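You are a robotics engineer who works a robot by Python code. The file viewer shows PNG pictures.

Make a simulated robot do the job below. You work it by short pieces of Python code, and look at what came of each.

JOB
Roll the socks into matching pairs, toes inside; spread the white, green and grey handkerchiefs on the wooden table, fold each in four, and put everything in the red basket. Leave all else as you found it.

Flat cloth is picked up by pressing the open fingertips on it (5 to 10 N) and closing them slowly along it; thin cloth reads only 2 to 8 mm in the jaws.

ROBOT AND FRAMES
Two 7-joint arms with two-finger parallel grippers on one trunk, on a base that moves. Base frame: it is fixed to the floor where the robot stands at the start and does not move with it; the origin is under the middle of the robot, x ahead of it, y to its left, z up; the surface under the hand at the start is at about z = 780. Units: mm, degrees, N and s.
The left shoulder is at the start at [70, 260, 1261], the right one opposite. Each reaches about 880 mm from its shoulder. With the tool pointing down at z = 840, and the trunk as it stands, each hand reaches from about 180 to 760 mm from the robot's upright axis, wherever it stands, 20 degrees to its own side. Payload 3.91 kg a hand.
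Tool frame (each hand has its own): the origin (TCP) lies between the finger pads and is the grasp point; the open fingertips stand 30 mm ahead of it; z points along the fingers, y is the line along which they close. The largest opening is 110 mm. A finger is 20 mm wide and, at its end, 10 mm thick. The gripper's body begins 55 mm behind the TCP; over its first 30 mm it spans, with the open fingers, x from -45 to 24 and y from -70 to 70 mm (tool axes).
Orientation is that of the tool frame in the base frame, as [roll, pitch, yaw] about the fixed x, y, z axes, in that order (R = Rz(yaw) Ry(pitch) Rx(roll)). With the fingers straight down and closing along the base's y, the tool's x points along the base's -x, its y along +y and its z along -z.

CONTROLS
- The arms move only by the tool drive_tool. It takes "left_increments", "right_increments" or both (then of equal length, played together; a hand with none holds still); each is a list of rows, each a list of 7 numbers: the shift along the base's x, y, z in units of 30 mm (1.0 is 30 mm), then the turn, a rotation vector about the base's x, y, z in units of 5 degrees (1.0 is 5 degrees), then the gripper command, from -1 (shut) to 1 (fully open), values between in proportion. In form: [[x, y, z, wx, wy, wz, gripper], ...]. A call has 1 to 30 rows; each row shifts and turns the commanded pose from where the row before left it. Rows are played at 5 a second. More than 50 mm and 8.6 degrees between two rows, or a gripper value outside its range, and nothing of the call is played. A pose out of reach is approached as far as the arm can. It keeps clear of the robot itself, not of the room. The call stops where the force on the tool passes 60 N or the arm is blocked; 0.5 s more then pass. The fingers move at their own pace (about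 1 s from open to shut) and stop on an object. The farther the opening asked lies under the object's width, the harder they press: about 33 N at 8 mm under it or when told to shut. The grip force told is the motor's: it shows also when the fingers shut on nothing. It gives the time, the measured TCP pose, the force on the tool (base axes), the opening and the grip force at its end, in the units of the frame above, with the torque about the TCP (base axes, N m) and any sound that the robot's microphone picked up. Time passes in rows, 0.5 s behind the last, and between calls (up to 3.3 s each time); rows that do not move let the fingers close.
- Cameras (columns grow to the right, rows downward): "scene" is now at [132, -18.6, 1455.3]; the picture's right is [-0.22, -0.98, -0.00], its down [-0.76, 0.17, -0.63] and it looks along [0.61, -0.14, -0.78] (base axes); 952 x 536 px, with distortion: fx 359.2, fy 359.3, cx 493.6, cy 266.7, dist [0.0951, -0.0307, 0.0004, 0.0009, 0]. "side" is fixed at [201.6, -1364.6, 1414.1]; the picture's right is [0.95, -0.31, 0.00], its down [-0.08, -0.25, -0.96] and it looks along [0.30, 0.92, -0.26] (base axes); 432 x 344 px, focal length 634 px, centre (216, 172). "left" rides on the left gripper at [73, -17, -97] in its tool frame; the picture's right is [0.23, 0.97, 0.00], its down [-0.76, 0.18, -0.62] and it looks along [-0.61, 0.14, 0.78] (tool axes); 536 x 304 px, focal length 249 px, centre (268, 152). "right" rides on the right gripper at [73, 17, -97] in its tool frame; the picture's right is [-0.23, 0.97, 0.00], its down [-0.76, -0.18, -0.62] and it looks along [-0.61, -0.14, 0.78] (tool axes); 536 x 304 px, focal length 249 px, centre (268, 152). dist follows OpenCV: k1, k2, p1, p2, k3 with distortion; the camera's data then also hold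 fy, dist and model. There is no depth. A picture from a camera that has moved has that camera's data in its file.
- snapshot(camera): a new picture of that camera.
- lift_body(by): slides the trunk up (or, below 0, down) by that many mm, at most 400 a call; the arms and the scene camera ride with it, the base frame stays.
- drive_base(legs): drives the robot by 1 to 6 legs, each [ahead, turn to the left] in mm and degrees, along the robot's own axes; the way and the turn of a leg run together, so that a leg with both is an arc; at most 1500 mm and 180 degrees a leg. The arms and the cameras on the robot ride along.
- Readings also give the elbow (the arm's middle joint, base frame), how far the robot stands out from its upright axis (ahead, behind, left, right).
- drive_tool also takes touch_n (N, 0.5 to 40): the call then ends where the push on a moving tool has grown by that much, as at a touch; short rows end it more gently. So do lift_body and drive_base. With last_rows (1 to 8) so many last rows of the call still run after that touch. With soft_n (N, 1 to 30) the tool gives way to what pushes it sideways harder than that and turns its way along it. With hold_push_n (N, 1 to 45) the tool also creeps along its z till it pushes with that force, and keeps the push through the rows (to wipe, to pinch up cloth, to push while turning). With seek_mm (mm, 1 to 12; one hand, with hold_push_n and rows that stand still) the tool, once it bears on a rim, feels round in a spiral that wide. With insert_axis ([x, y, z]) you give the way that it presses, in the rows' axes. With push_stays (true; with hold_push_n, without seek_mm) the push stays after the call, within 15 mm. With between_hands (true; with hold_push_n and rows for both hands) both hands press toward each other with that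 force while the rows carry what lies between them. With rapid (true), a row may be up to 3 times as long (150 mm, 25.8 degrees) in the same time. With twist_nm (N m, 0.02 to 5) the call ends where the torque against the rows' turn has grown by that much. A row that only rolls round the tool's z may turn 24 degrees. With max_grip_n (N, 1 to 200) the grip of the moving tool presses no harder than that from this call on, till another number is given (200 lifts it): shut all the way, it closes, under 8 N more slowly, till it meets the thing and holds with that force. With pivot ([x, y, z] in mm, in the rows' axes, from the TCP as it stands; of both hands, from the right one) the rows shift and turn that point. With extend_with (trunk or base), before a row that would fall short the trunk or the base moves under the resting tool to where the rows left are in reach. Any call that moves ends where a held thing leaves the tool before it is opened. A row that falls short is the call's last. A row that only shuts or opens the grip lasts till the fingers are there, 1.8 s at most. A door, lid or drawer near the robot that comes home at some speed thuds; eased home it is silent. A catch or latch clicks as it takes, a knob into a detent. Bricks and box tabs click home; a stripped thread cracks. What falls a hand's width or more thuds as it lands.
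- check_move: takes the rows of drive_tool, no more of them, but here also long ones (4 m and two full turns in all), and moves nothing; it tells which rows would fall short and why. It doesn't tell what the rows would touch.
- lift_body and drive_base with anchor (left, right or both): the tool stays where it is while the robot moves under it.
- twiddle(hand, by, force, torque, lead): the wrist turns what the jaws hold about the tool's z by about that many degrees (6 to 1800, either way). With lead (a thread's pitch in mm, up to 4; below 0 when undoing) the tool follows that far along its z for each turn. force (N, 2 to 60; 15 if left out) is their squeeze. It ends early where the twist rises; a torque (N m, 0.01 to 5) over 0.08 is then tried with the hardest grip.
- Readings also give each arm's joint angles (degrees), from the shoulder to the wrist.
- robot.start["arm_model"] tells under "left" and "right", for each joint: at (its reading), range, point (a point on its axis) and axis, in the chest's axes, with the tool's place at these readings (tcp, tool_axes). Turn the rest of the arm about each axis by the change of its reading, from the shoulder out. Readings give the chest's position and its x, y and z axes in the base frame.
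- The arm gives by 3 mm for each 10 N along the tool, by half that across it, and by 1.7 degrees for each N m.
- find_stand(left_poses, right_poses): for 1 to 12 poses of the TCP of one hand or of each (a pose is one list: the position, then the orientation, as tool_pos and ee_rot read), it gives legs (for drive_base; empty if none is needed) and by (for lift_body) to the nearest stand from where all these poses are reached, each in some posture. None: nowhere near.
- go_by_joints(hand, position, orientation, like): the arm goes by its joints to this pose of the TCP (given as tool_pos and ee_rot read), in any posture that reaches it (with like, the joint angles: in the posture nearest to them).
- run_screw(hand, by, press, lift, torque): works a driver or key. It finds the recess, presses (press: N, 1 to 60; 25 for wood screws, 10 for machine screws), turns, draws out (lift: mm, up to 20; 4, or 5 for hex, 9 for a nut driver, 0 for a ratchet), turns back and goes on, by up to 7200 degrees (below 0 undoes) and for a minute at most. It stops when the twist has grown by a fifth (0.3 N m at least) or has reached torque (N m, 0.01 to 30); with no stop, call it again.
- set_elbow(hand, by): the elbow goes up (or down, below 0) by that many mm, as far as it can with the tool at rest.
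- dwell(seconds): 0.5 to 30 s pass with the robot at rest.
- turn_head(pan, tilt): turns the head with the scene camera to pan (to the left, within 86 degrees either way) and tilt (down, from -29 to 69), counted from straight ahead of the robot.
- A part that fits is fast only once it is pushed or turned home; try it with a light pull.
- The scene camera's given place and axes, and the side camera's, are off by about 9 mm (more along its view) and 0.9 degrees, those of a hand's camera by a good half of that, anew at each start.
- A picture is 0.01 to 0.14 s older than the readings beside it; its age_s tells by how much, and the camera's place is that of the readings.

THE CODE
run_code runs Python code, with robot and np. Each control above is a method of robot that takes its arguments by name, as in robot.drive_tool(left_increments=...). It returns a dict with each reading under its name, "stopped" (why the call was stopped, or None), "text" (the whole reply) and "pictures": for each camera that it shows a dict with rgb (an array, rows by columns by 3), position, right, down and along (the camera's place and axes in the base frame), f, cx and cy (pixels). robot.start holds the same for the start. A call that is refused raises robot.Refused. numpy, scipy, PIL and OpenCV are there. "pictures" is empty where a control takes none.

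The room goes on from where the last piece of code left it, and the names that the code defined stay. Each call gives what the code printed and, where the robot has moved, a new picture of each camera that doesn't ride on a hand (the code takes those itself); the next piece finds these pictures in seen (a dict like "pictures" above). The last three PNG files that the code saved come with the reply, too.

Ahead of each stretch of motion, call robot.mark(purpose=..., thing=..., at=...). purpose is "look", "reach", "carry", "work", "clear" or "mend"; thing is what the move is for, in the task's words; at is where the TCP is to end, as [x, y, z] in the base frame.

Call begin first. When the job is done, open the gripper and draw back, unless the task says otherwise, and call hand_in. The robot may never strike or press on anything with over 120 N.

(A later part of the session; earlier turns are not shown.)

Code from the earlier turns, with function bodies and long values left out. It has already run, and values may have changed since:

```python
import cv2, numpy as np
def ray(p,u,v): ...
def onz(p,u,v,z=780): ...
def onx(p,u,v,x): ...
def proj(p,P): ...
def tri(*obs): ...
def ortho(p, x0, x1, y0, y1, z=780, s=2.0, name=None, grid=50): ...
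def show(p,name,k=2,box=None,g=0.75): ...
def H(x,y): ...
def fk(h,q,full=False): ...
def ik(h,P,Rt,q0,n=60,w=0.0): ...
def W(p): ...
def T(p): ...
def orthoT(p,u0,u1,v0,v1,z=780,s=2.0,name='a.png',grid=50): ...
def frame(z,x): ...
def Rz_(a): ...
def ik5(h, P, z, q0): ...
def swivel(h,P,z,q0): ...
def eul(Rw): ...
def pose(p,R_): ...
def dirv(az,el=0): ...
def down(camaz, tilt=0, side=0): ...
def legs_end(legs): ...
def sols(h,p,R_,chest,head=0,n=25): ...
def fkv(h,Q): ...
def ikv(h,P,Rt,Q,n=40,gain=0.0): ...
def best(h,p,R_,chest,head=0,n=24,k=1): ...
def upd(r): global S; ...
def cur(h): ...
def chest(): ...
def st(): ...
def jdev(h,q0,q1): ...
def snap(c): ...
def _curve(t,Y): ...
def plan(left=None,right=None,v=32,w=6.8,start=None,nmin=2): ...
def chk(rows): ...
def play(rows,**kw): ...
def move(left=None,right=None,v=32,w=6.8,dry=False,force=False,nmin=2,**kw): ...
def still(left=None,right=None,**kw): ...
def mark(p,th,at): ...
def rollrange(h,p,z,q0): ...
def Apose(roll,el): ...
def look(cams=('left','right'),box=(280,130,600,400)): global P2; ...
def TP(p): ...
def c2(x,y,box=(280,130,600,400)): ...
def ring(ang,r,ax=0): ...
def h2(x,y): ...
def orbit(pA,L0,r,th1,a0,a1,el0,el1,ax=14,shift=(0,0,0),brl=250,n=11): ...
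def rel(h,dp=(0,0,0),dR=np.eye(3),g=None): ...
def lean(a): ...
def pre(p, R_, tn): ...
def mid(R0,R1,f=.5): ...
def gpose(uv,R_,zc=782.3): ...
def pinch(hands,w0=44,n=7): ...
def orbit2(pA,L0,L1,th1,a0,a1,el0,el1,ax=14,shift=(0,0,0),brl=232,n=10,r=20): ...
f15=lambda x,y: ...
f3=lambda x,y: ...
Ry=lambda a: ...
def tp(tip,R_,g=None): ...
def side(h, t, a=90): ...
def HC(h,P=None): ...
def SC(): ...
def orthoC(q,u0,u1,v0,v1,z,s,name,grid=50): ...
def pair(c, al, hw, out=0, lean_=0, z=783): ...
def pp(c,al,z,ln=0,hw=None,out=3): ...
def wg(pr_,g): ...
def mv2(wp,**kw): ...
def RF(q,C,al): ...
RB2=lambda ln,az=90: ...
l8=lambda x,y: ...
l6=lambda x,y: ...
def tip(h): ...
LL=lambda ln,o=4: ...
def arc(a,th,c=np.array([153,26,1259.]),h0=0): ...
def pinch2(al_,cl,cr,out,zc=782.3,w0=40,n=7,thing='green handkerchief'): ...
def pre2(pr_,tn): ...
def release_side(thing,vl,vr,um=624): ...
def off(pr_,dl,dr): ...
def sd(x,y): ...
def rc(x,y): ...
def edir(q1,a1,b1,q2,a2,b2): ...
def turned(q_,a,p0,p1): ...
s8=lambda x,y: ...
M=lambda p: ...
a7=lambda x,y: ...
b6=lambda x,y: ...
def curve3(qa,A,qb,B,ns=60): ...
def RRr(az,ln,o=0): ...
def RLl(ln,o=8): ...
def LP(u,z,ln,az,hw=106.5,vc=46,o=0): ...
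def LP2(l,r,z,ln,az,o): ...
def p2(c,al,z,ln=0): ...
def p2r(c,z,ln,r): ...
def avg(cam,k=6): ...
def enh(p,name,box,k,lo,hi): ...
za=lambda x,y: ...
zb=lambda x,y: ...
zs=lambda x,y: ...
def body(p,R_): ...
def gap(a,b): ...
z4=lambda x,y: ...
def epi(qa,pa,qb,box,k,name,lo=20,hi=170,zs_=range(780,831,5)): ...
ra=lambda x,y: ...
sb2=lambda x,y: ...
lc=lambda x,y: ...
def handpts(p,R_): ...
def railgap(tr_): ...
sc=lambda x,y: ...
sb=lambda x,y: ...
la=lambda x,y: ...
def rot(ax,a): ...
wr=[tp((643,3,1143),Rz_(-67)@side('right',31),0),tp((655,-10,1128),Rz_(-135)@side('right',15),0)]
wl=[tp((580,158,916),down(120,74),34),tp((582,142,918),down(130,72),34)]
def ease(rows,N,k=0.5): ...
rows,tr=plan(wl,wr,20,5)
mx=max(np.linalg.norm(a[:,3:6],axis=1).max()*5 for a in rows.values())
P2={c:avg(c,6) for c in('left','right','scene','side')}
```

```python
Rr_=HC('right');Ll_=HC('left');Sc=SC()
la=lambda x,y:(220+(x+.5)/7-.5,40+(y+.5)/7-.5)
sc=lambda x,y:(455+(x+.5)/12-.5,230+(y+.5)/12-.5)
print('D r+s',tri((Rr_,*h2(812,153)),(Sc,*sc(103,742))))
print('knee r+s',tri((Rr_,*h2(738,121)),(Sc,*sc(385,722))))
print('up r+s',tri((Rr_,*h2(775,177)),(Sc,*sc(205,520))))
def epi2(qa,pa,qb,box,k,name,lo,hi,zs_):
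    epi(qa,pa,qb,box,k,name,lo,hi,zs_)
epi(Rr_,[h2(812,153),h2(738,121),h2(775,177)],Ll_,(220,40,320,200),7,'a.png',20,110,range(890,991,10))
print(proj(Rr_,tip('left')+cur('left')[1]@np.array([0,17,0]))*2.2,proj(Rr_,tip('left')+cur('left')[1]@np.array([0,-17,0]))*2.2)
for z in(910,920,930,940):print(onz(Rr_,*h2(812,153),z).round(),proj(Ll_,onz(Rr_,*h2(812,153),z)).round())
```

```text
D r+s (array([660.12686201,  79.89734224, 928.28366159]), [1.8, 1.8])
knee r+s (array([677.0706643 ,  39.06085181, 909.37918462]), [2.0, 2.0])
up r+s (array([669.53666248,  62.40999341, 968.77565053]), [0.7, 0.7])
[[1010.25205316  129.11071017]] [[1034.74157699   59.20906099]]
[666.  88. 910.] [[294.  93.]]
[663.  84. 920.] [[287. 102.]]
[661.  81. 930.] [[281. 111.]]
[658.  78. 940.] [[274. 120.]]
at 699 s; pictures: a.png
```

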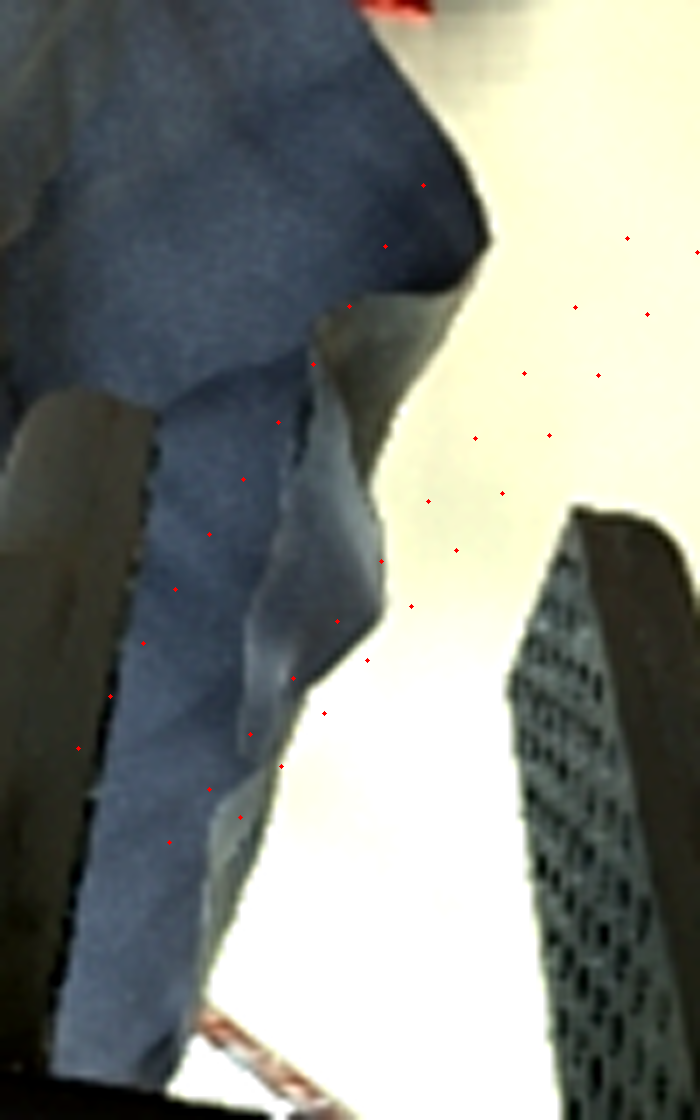

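```python
RG=down(117,73);gt=np.array([670.5,54.5,939]);zg=RG[:,2]
mark('reach','grey handkerchief',gt-30*zg)
move(left=[tp(gt-72*zg+[-6,0,-6],down(120,73),35),tp(gt-38*zg,RG,35)],v=20);st()
P2={c:avg(c,2) for c in('left','right','scene','side')}
enh(P2['left'],'a.png',(180,20,380,200),5.5,20,130);show(P2['right'],'b.png',2.2);show(P2['scene'],'c.png',8,(400,220,550,340))
```

```text
> left joints allow a turn about the tool's z of: [230.0, -110.0]
t 701.0 stopped None chest [ 153.   26. 1257.] 0.2
  left [640.9 112.  958.6] z [ 0.43 -0.85 -0.29] x [-0.14  0.26 -0.96] F [-0.1 -0.5  0.6] open 34.4 grip 0.1 q [52, 49, -87, 117, -1, -10, 58] elb [ 437.  551. 1090.]
  right [ 650.    -4.3 1157. ] z [ 0.19 -0.18 -0.97] x [-0.7  -0.71 -0.01] F [-0.1 -0.1  0. ] open 1.9 grip 32.6 q [130, -5, -115, 98, -70, 27, 142] elb [ 518. -175. 1489.]
at 701 s; pictures: scene, side, a.png, b.png, c.png
```

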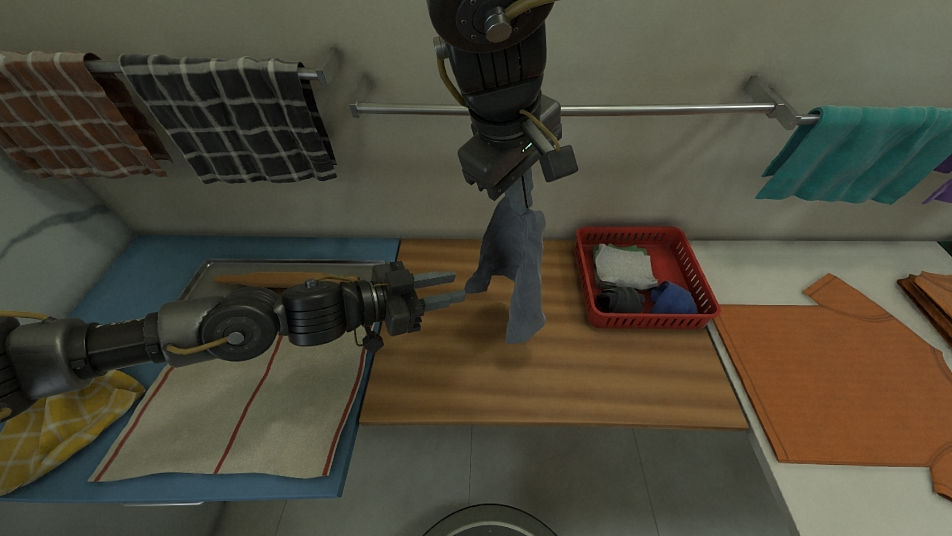

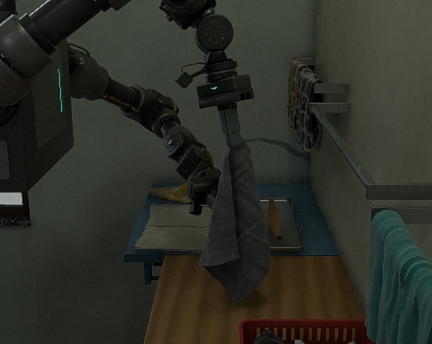

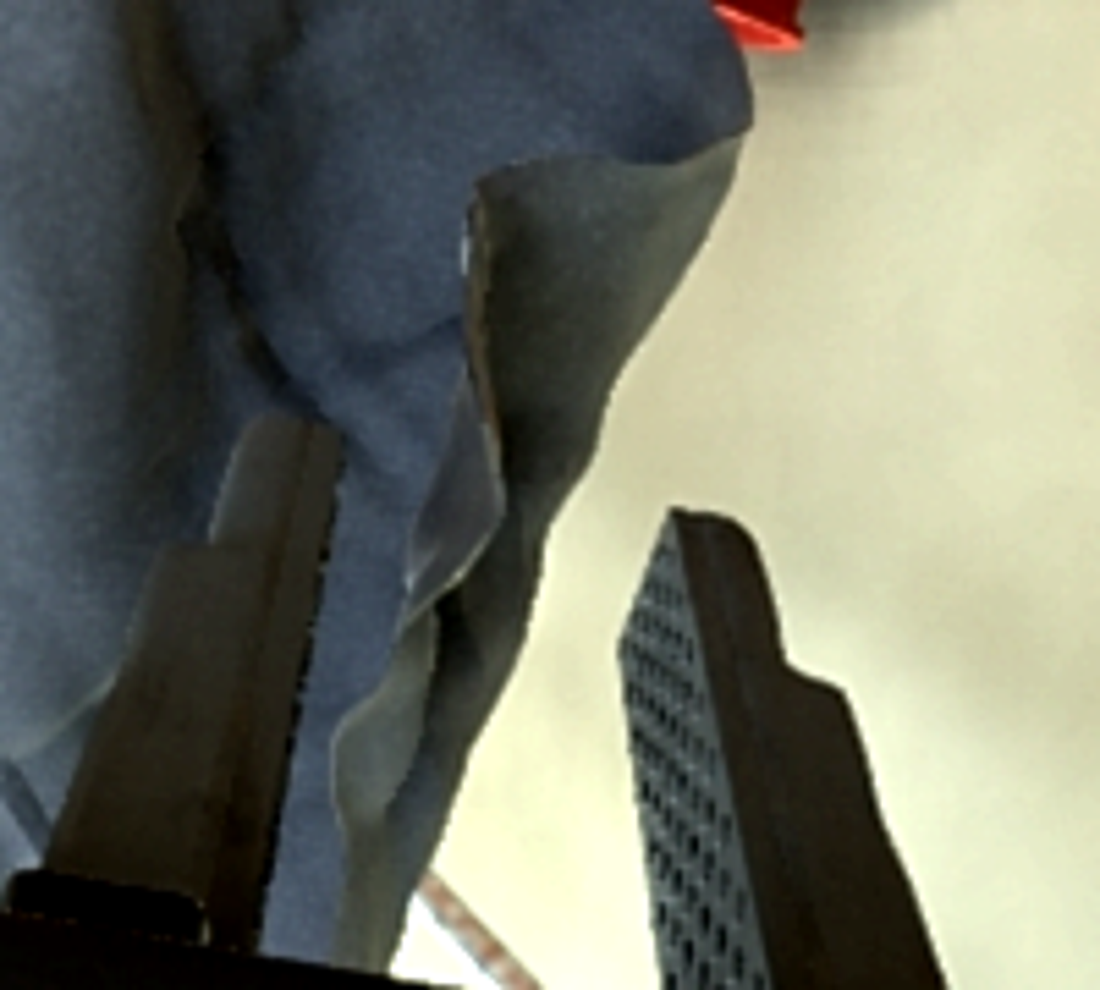

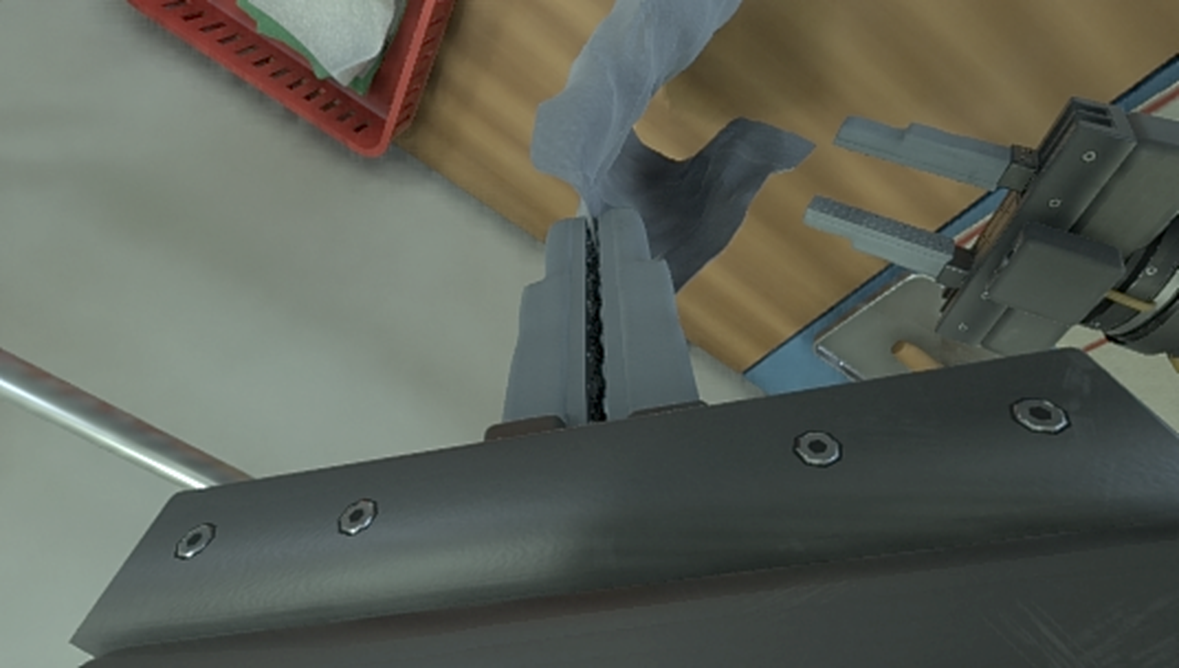

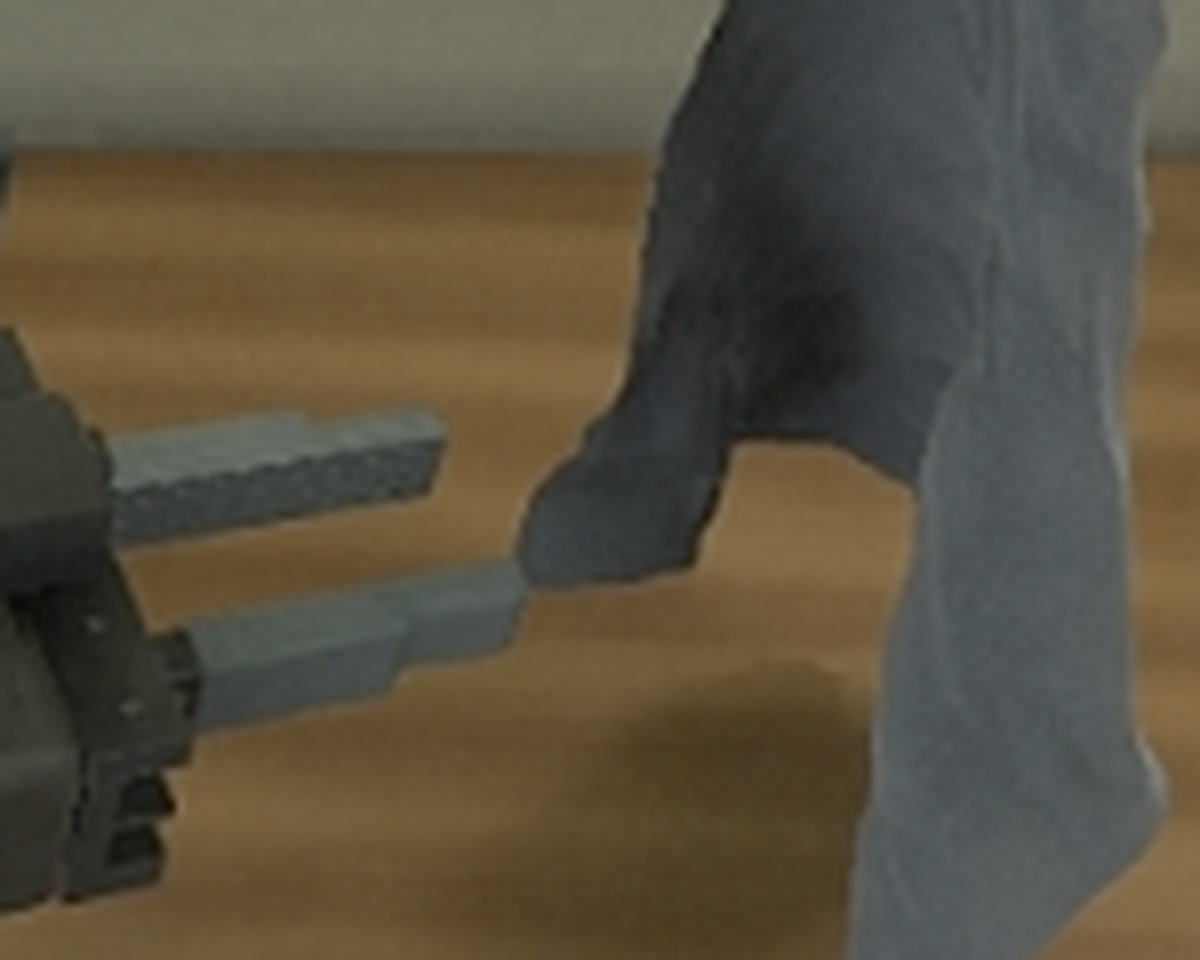

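```python
L6=HC('left');lb=lambda x,y:(180+(x+.5)/5.5-.5,20+(y+.5)/5.5-.5)
X,res=tri((L6,*lb(503,515)),(HC('right'),*h2(816,147)));print(X.round(1),res)
X2,res2=tri((L6,*lb(503,515)),(Ll_,*la(383,605)));print(X2.round(1),res2)
print('in tool frame rel. tip',(RG.T@(X-tip('left'))).round(1))
gt=X+23*RG[:,2]-15*RG[:,0]-1.5*RG[:,1];print(gt.round(1))
move(left=[tp(gt,RG,33)],v=11)
mark('work','grey handkerchief',gt-30*RG[:,2]);still(left=[20,8,0,0]);st()
P2={c:avg(c,2) for c in('left','right','scene','side')}
enh(P2['left'],'a.png',(180,20,380,200),5.5,20,130);show(P2['right'],'b.png',2.2);show(P2['scene'],'c.png',8,(400,220,550,340))
```

```text
[655.9  76.9 946.7] [3.9, 3.9]
[659.8  77.9 947.5] [1.0, 1.0]
in tool frame rel. tip [ 0.2 -2.6  9.9]
[666.5  52.8 954.3]
  > left joints allow a turn about the tool's z of: [240.0, -120.0]
  > left joints allow a turn about the tool's z of: [240.0, -120.0]
t 704.4 stopped None chest [ 153.   26. 1257.] 0.2
  left [653.3  79.4 963.7] z [ 0.44 -0.85 -0.29] x [-0.13  0.26 -0.96] F [ 0.2 -0.6  0.2] open 1.9 grip 19.1 q [53, 43, -86, 115, -2, -13, 59] elb [ 458.  525. 1081.]
  right [ 649.8   -4.  1157.1] z [ 0.19 -0.18 -0.97] x [-0.7  -0.71 -0.01] F [-0.1 -0.4  0.3] open 1.9 grip 32.5 q [130, -5, -115, 98, -70, 27, 142] elb [ 518. -175. 1489.]
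at 704 s; pictures: scene, side, a.png, b.png, c.png
```

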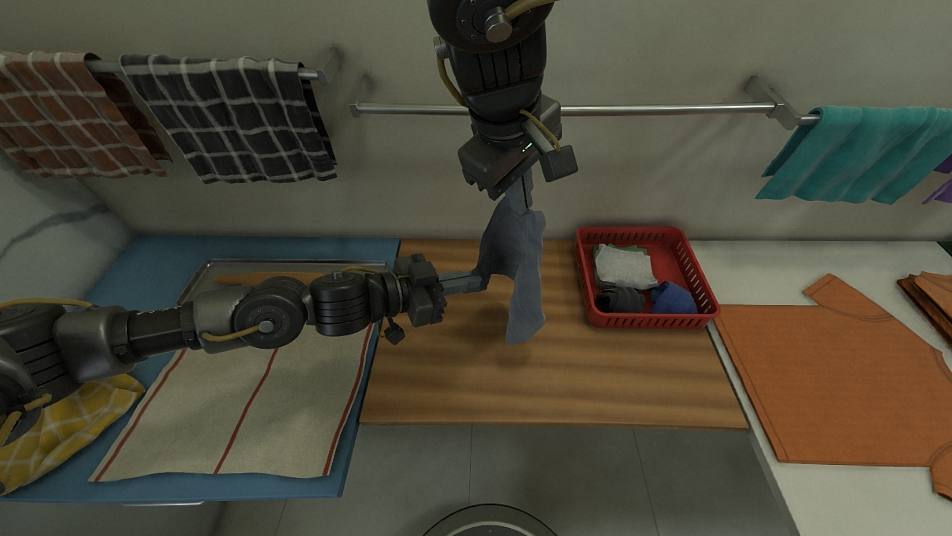

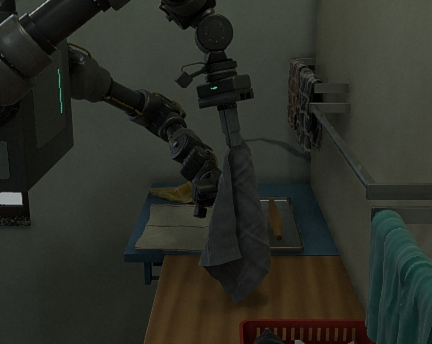

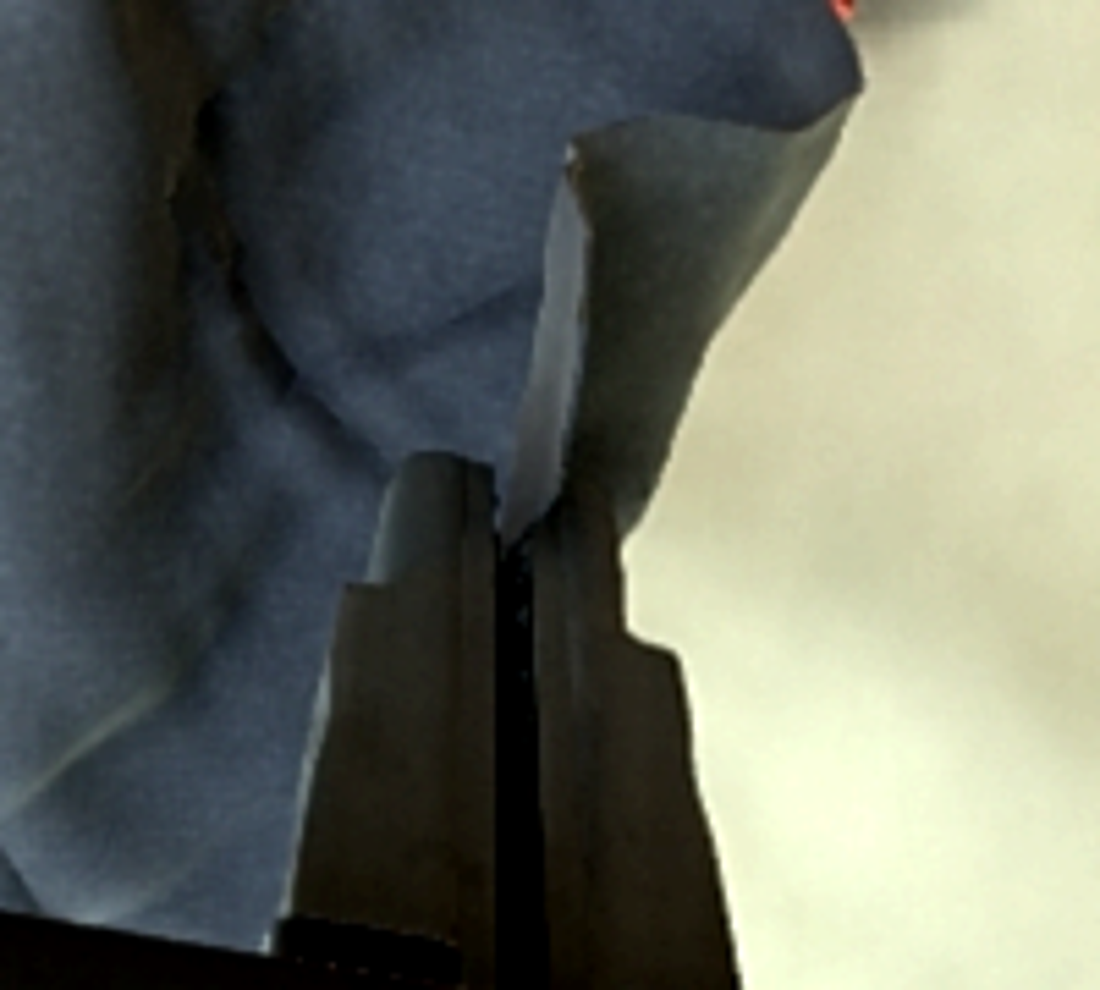

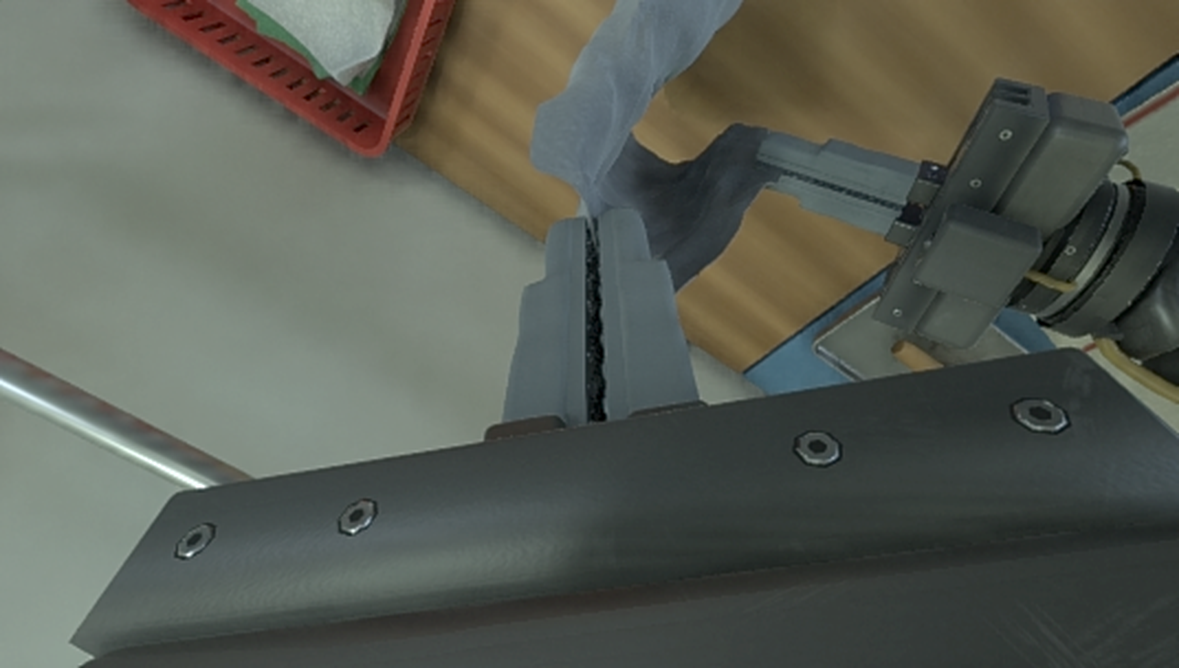

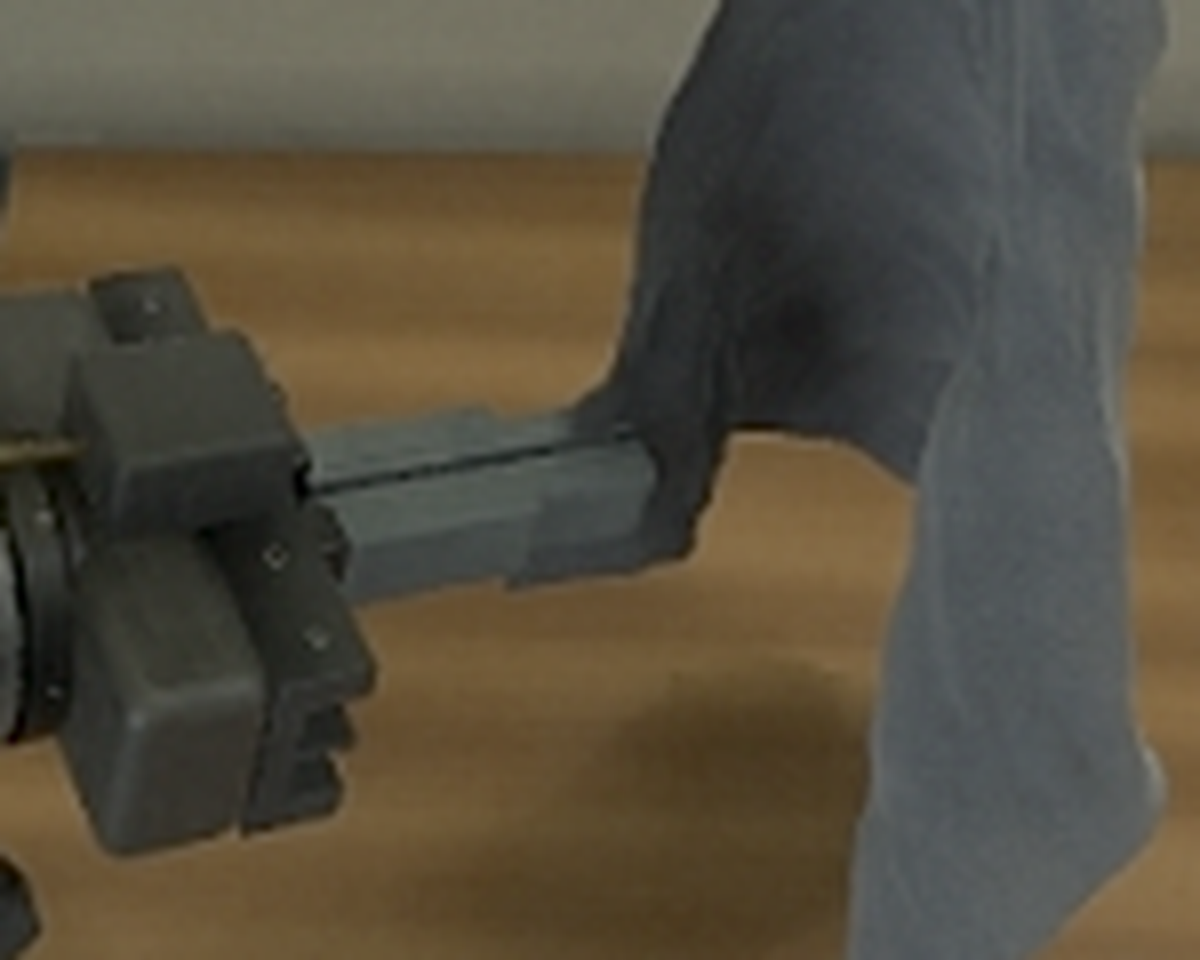

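```python
wl=[tp((668,100,975),down(108,52),0),tp((690,138,1035),Ry(-12)@down(97,26),0),tp((742,141,1066),RLl(30,11),0),tp((795,142,1048),RLl(38,8),0)]
wr=[tp((660,-25,1128),Ry(-12)@down(-120,0),0),tp((688,-55,1112),RRr(-103,20,8),0),tp((742,-70,1076),RRr(-93,31,16),0),tp((795,-71,1048),RRr(-90,38,20),0)]
rows,tr=move(left=wl,right=wr,v=15,w=5,dry=True)
tl_=tr['left'][0]+30*tr['left'][1][:,:,2];tr_=tr['right'][0]+30*tr['right'][1][:,:,2]
print(np.linalg.norm(tl_-tr_,axis=1).round(),railgap(tr['left']),railgap(tr['right']))
if railgap(tr['left'])>8 and railgap(tr['right'])>8 and 'short' not in chk(rows):
    mark('carry','grey handkerchief',wl[-1][0]);play(rows);upd(robot.dwell(seconds=1));st();look(box=(350,130,670,370))
```

```text
rows 19 every row is in reach
[185. 186. 188. 192. 196. 199. 200. 202. 203. 205. 207. 208. 208. 209.
 210. 211. 212. 212. 213. 213.] 37.8 35.5
  > left joints allow a turn about the tool's z of: [260.0, -100.0]
  > right joints allow a turn about the tool's z of: [110.0, -250.0]
t 709.7 stopped None chest [ 153.   26. 1257.] 0.2
  left [ 776.9  144.5 1071.3] z [ 0.61 -0.14 -0.78] x [ 0.09  0.99 -0.11] F [-0.3 -5.5 -0.1] open 1.9 grip 18.2 q [102, 23, -102, 105, -65, -27, 75] elb [ 574.  411. 1327.]
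  right [ 777.4  -80.2 1069.8] z [ 0.57  0.35 -0.74] x [ 0.21 -0.94 -0.27] F [-0.4  4.9 -0.1] open 1.9 grip 32.9 q [113, 25, -124, 108, -34, -19, 71] elb [ 556. -370. 1378.]
at 710 s; pictures: scene, side, a.png, b.png, c.png
```

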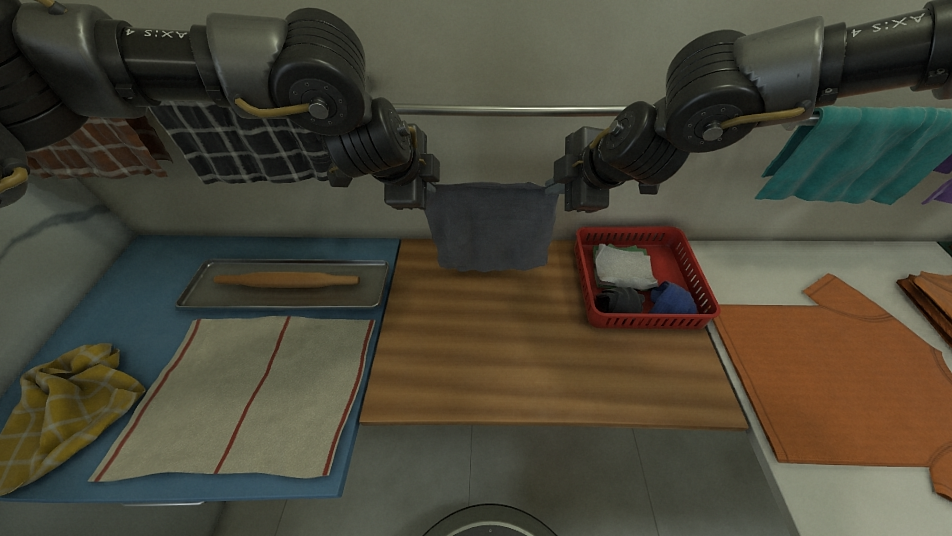

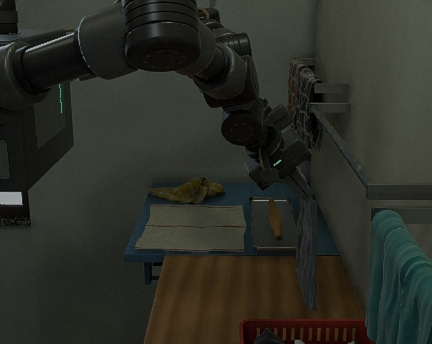

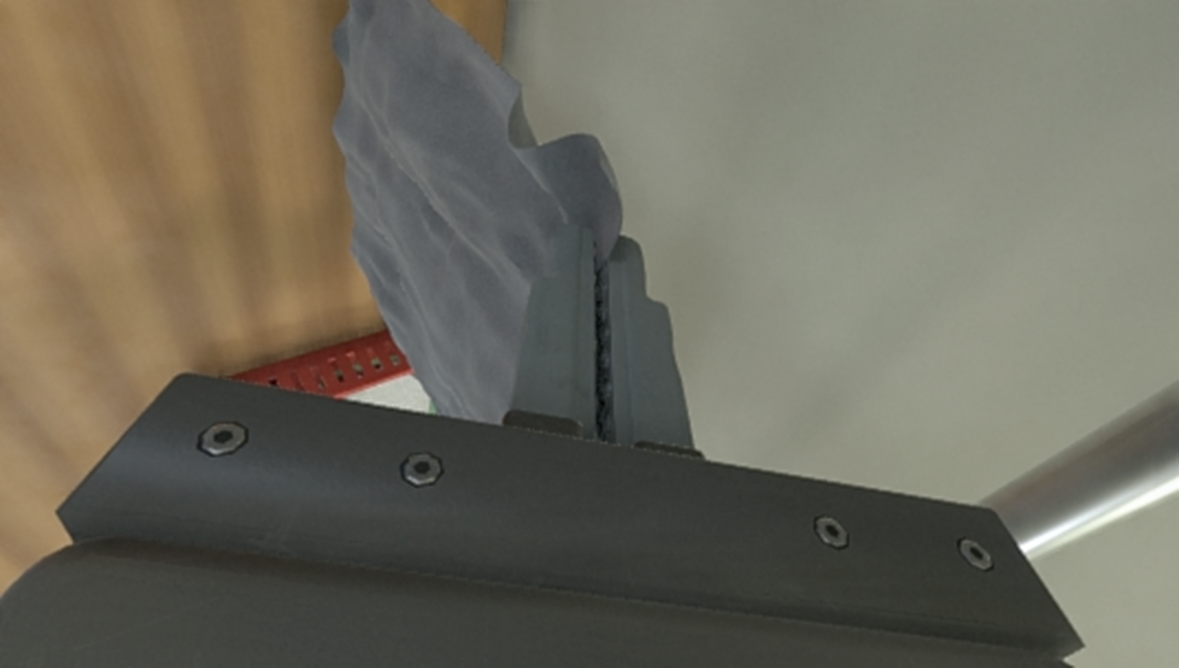

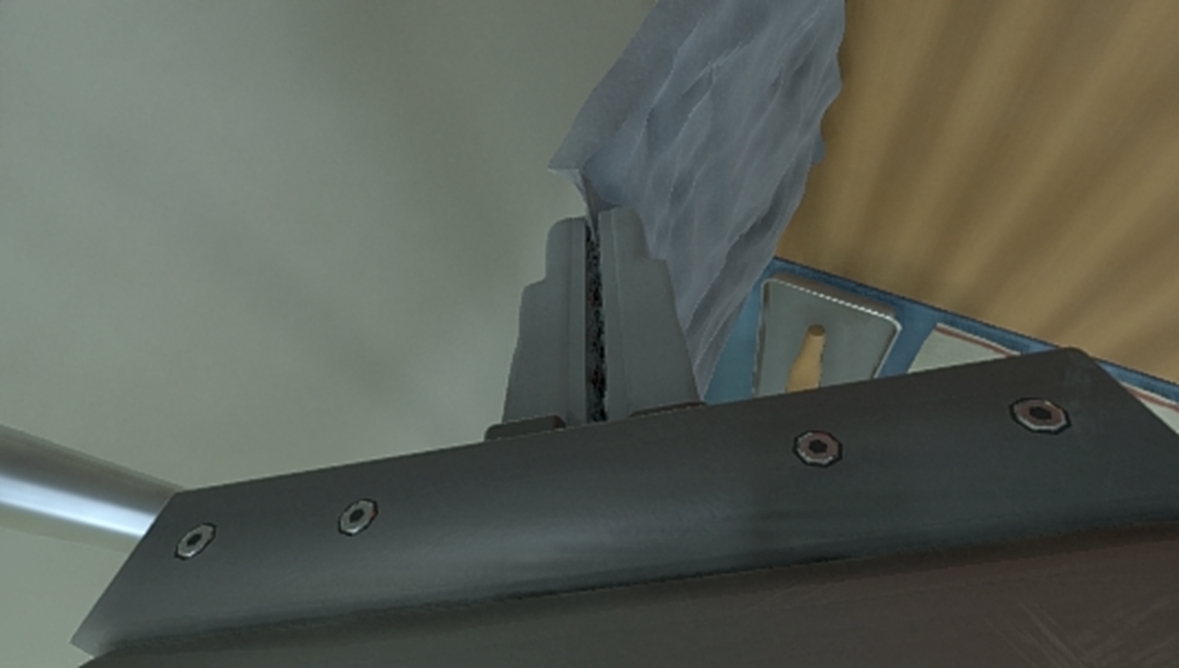

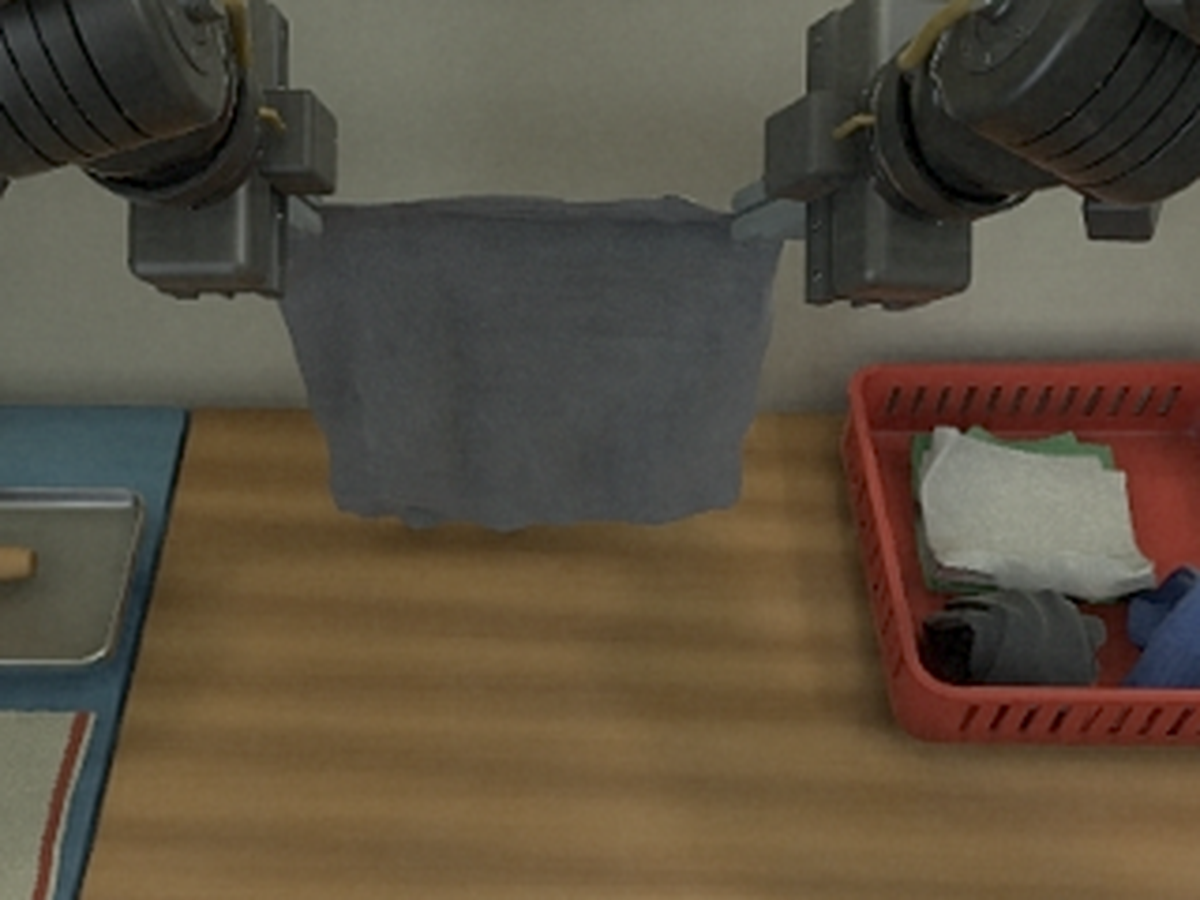

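```python
def dl(u,z,ln,g=0,o=20,vc=35,hw=104):return tp((u,vc+hw,z),RLl(ln,8),g),tp((u,vc-hw,z),RRr(-90,ln,o),g)
mark('work','grey handkerchief',(540,35,828))
mv2([dl(803,1030,38),dl(795,1014,38),dl(770,1002,37),dl(735,985,34),dl(697,944,31)],v=12);st();look(box=(350,170,670,410))
```

```text
> left joints allow a turn about the tool's z of: [270.0, -80.0]
  > right joints allow a turn about the tool's z of: [100.0, -250.0]
t 713.2 stopped None chest [ 153.   26. 1257.] 0.2
  left [681.6 143.5 969.5] z [ 0.52 -0.14 -0.85] x [ 0.07  0.99 -0.12] F [-0.8 -4.2  0.2] open 1.9 grip 18.8 q [94, 22, -107, 118, -68, -36, 90] elb [ 582.  403. 1271.]
  right [682.2 -79.8 968.8] z [ 0.49  0.34 -0.8 ] x [ 0.17 -0.94 -0.29] F [-0.3  3.4  0.4] open 1.9 grip 32.8 q [101, 26, -124, 120, -36, -34, 76] elb [ 572. -378. 1309.]
at 713 s; pictures: scene, side, a.png, b.png, c.png
```

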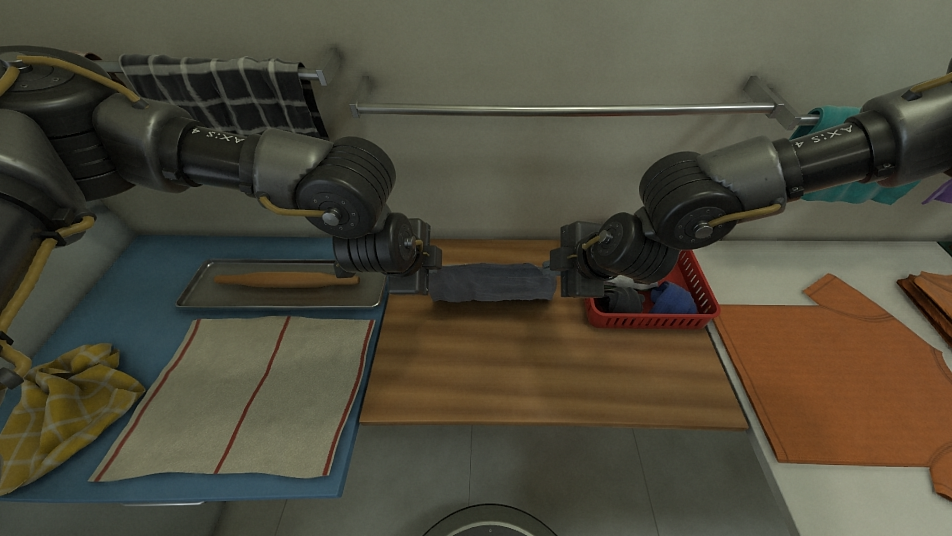

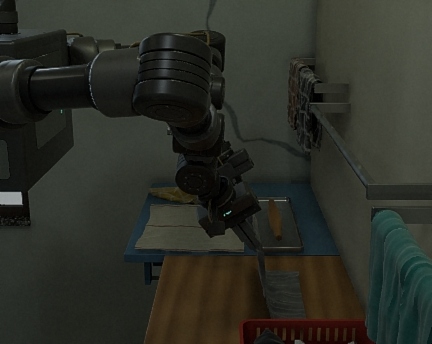

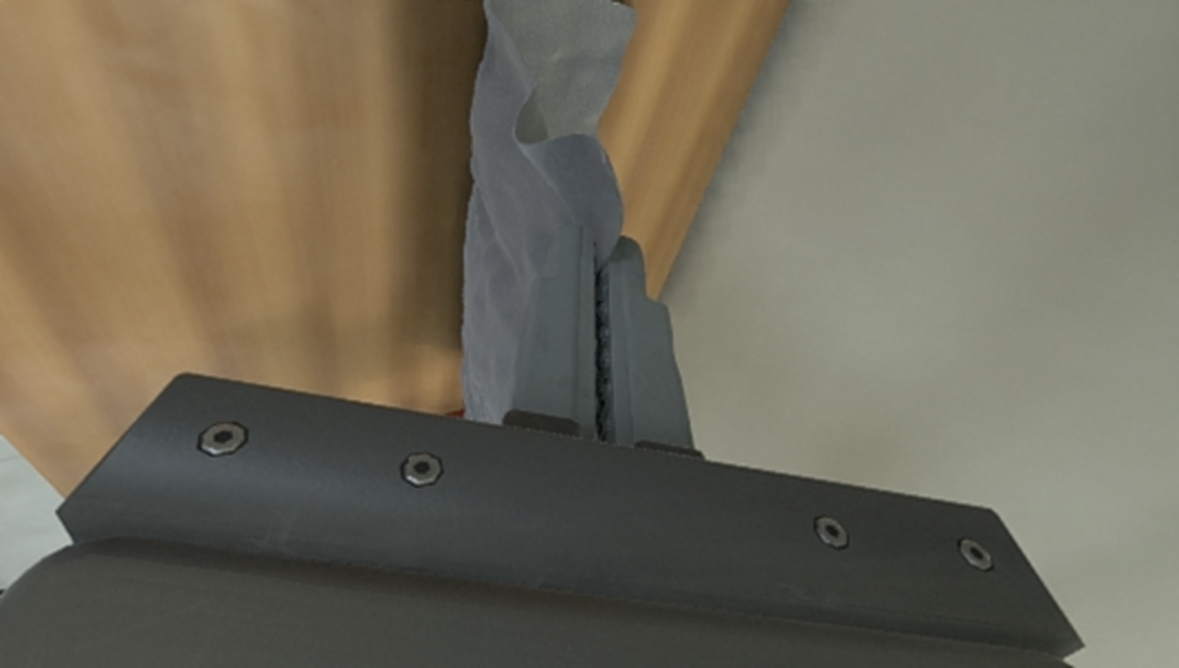

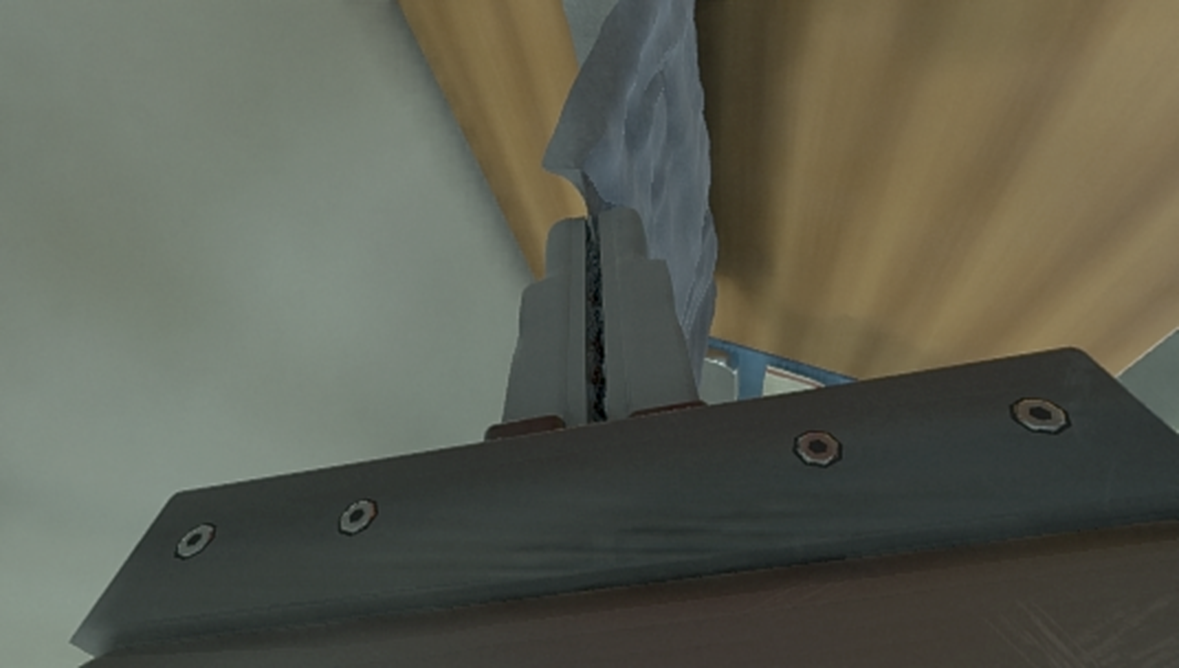

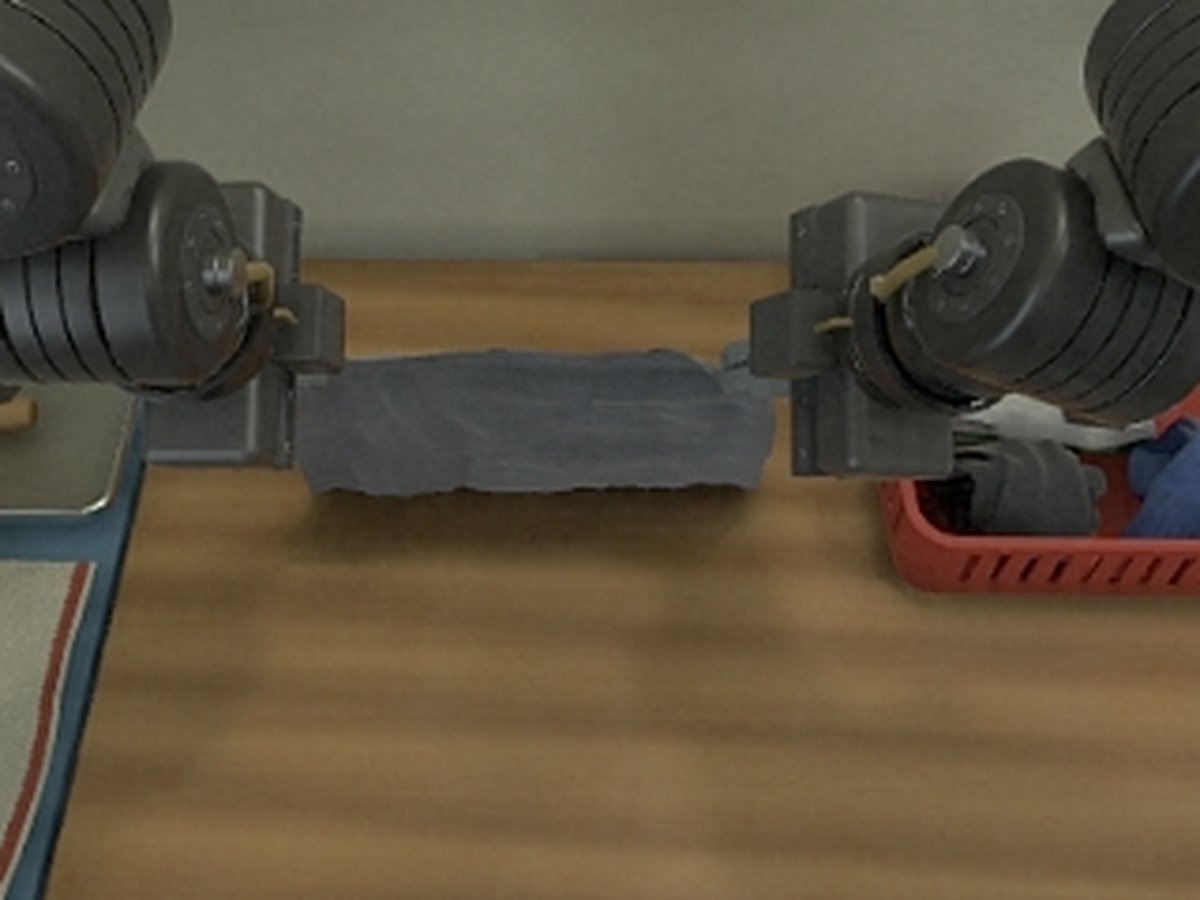

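```python
mv2([dl(662,910,27,hw=101),dl(614,864,22,hw=99,o=17),dl(576,824,16,hw=98,o=14),dl(552,799,12,hw=98,o=12)],v=14);st();look(box=(350,210,670,450))
```

```text
> left joints allow a turn about the tool's z of: [270.0, -80.0]
  > right joints allow a turn about the tool's z of: [80.0, -270.0]
t 716.8 stopped None chest [ 153.   26. 1258.] 0.2
  left [546.1 138.3 827.8] z [ 0.2  -0.13 -0.97] x [ 0.02  0.99 -0.13] F [0.  0.  0.4] open 1.9 grip 18.5 q [77, 19, -113, 119, -64, -37, 94] elb [ 575.  387. 1161.]
  right [545.9 -69.6 827.5] z [ 0.2   0.2  -0.96] x [ 0.04 -0.98 -0.2 ] F [-0.2 -0.6 -0.1] open 1.9 grip 32.3 q [84, 16, -126, 120, -47, -36, 92] elb [ 591. -311. 1203.]
at 717 s; pictures: scene, side, a.png, b.png, c.png
```

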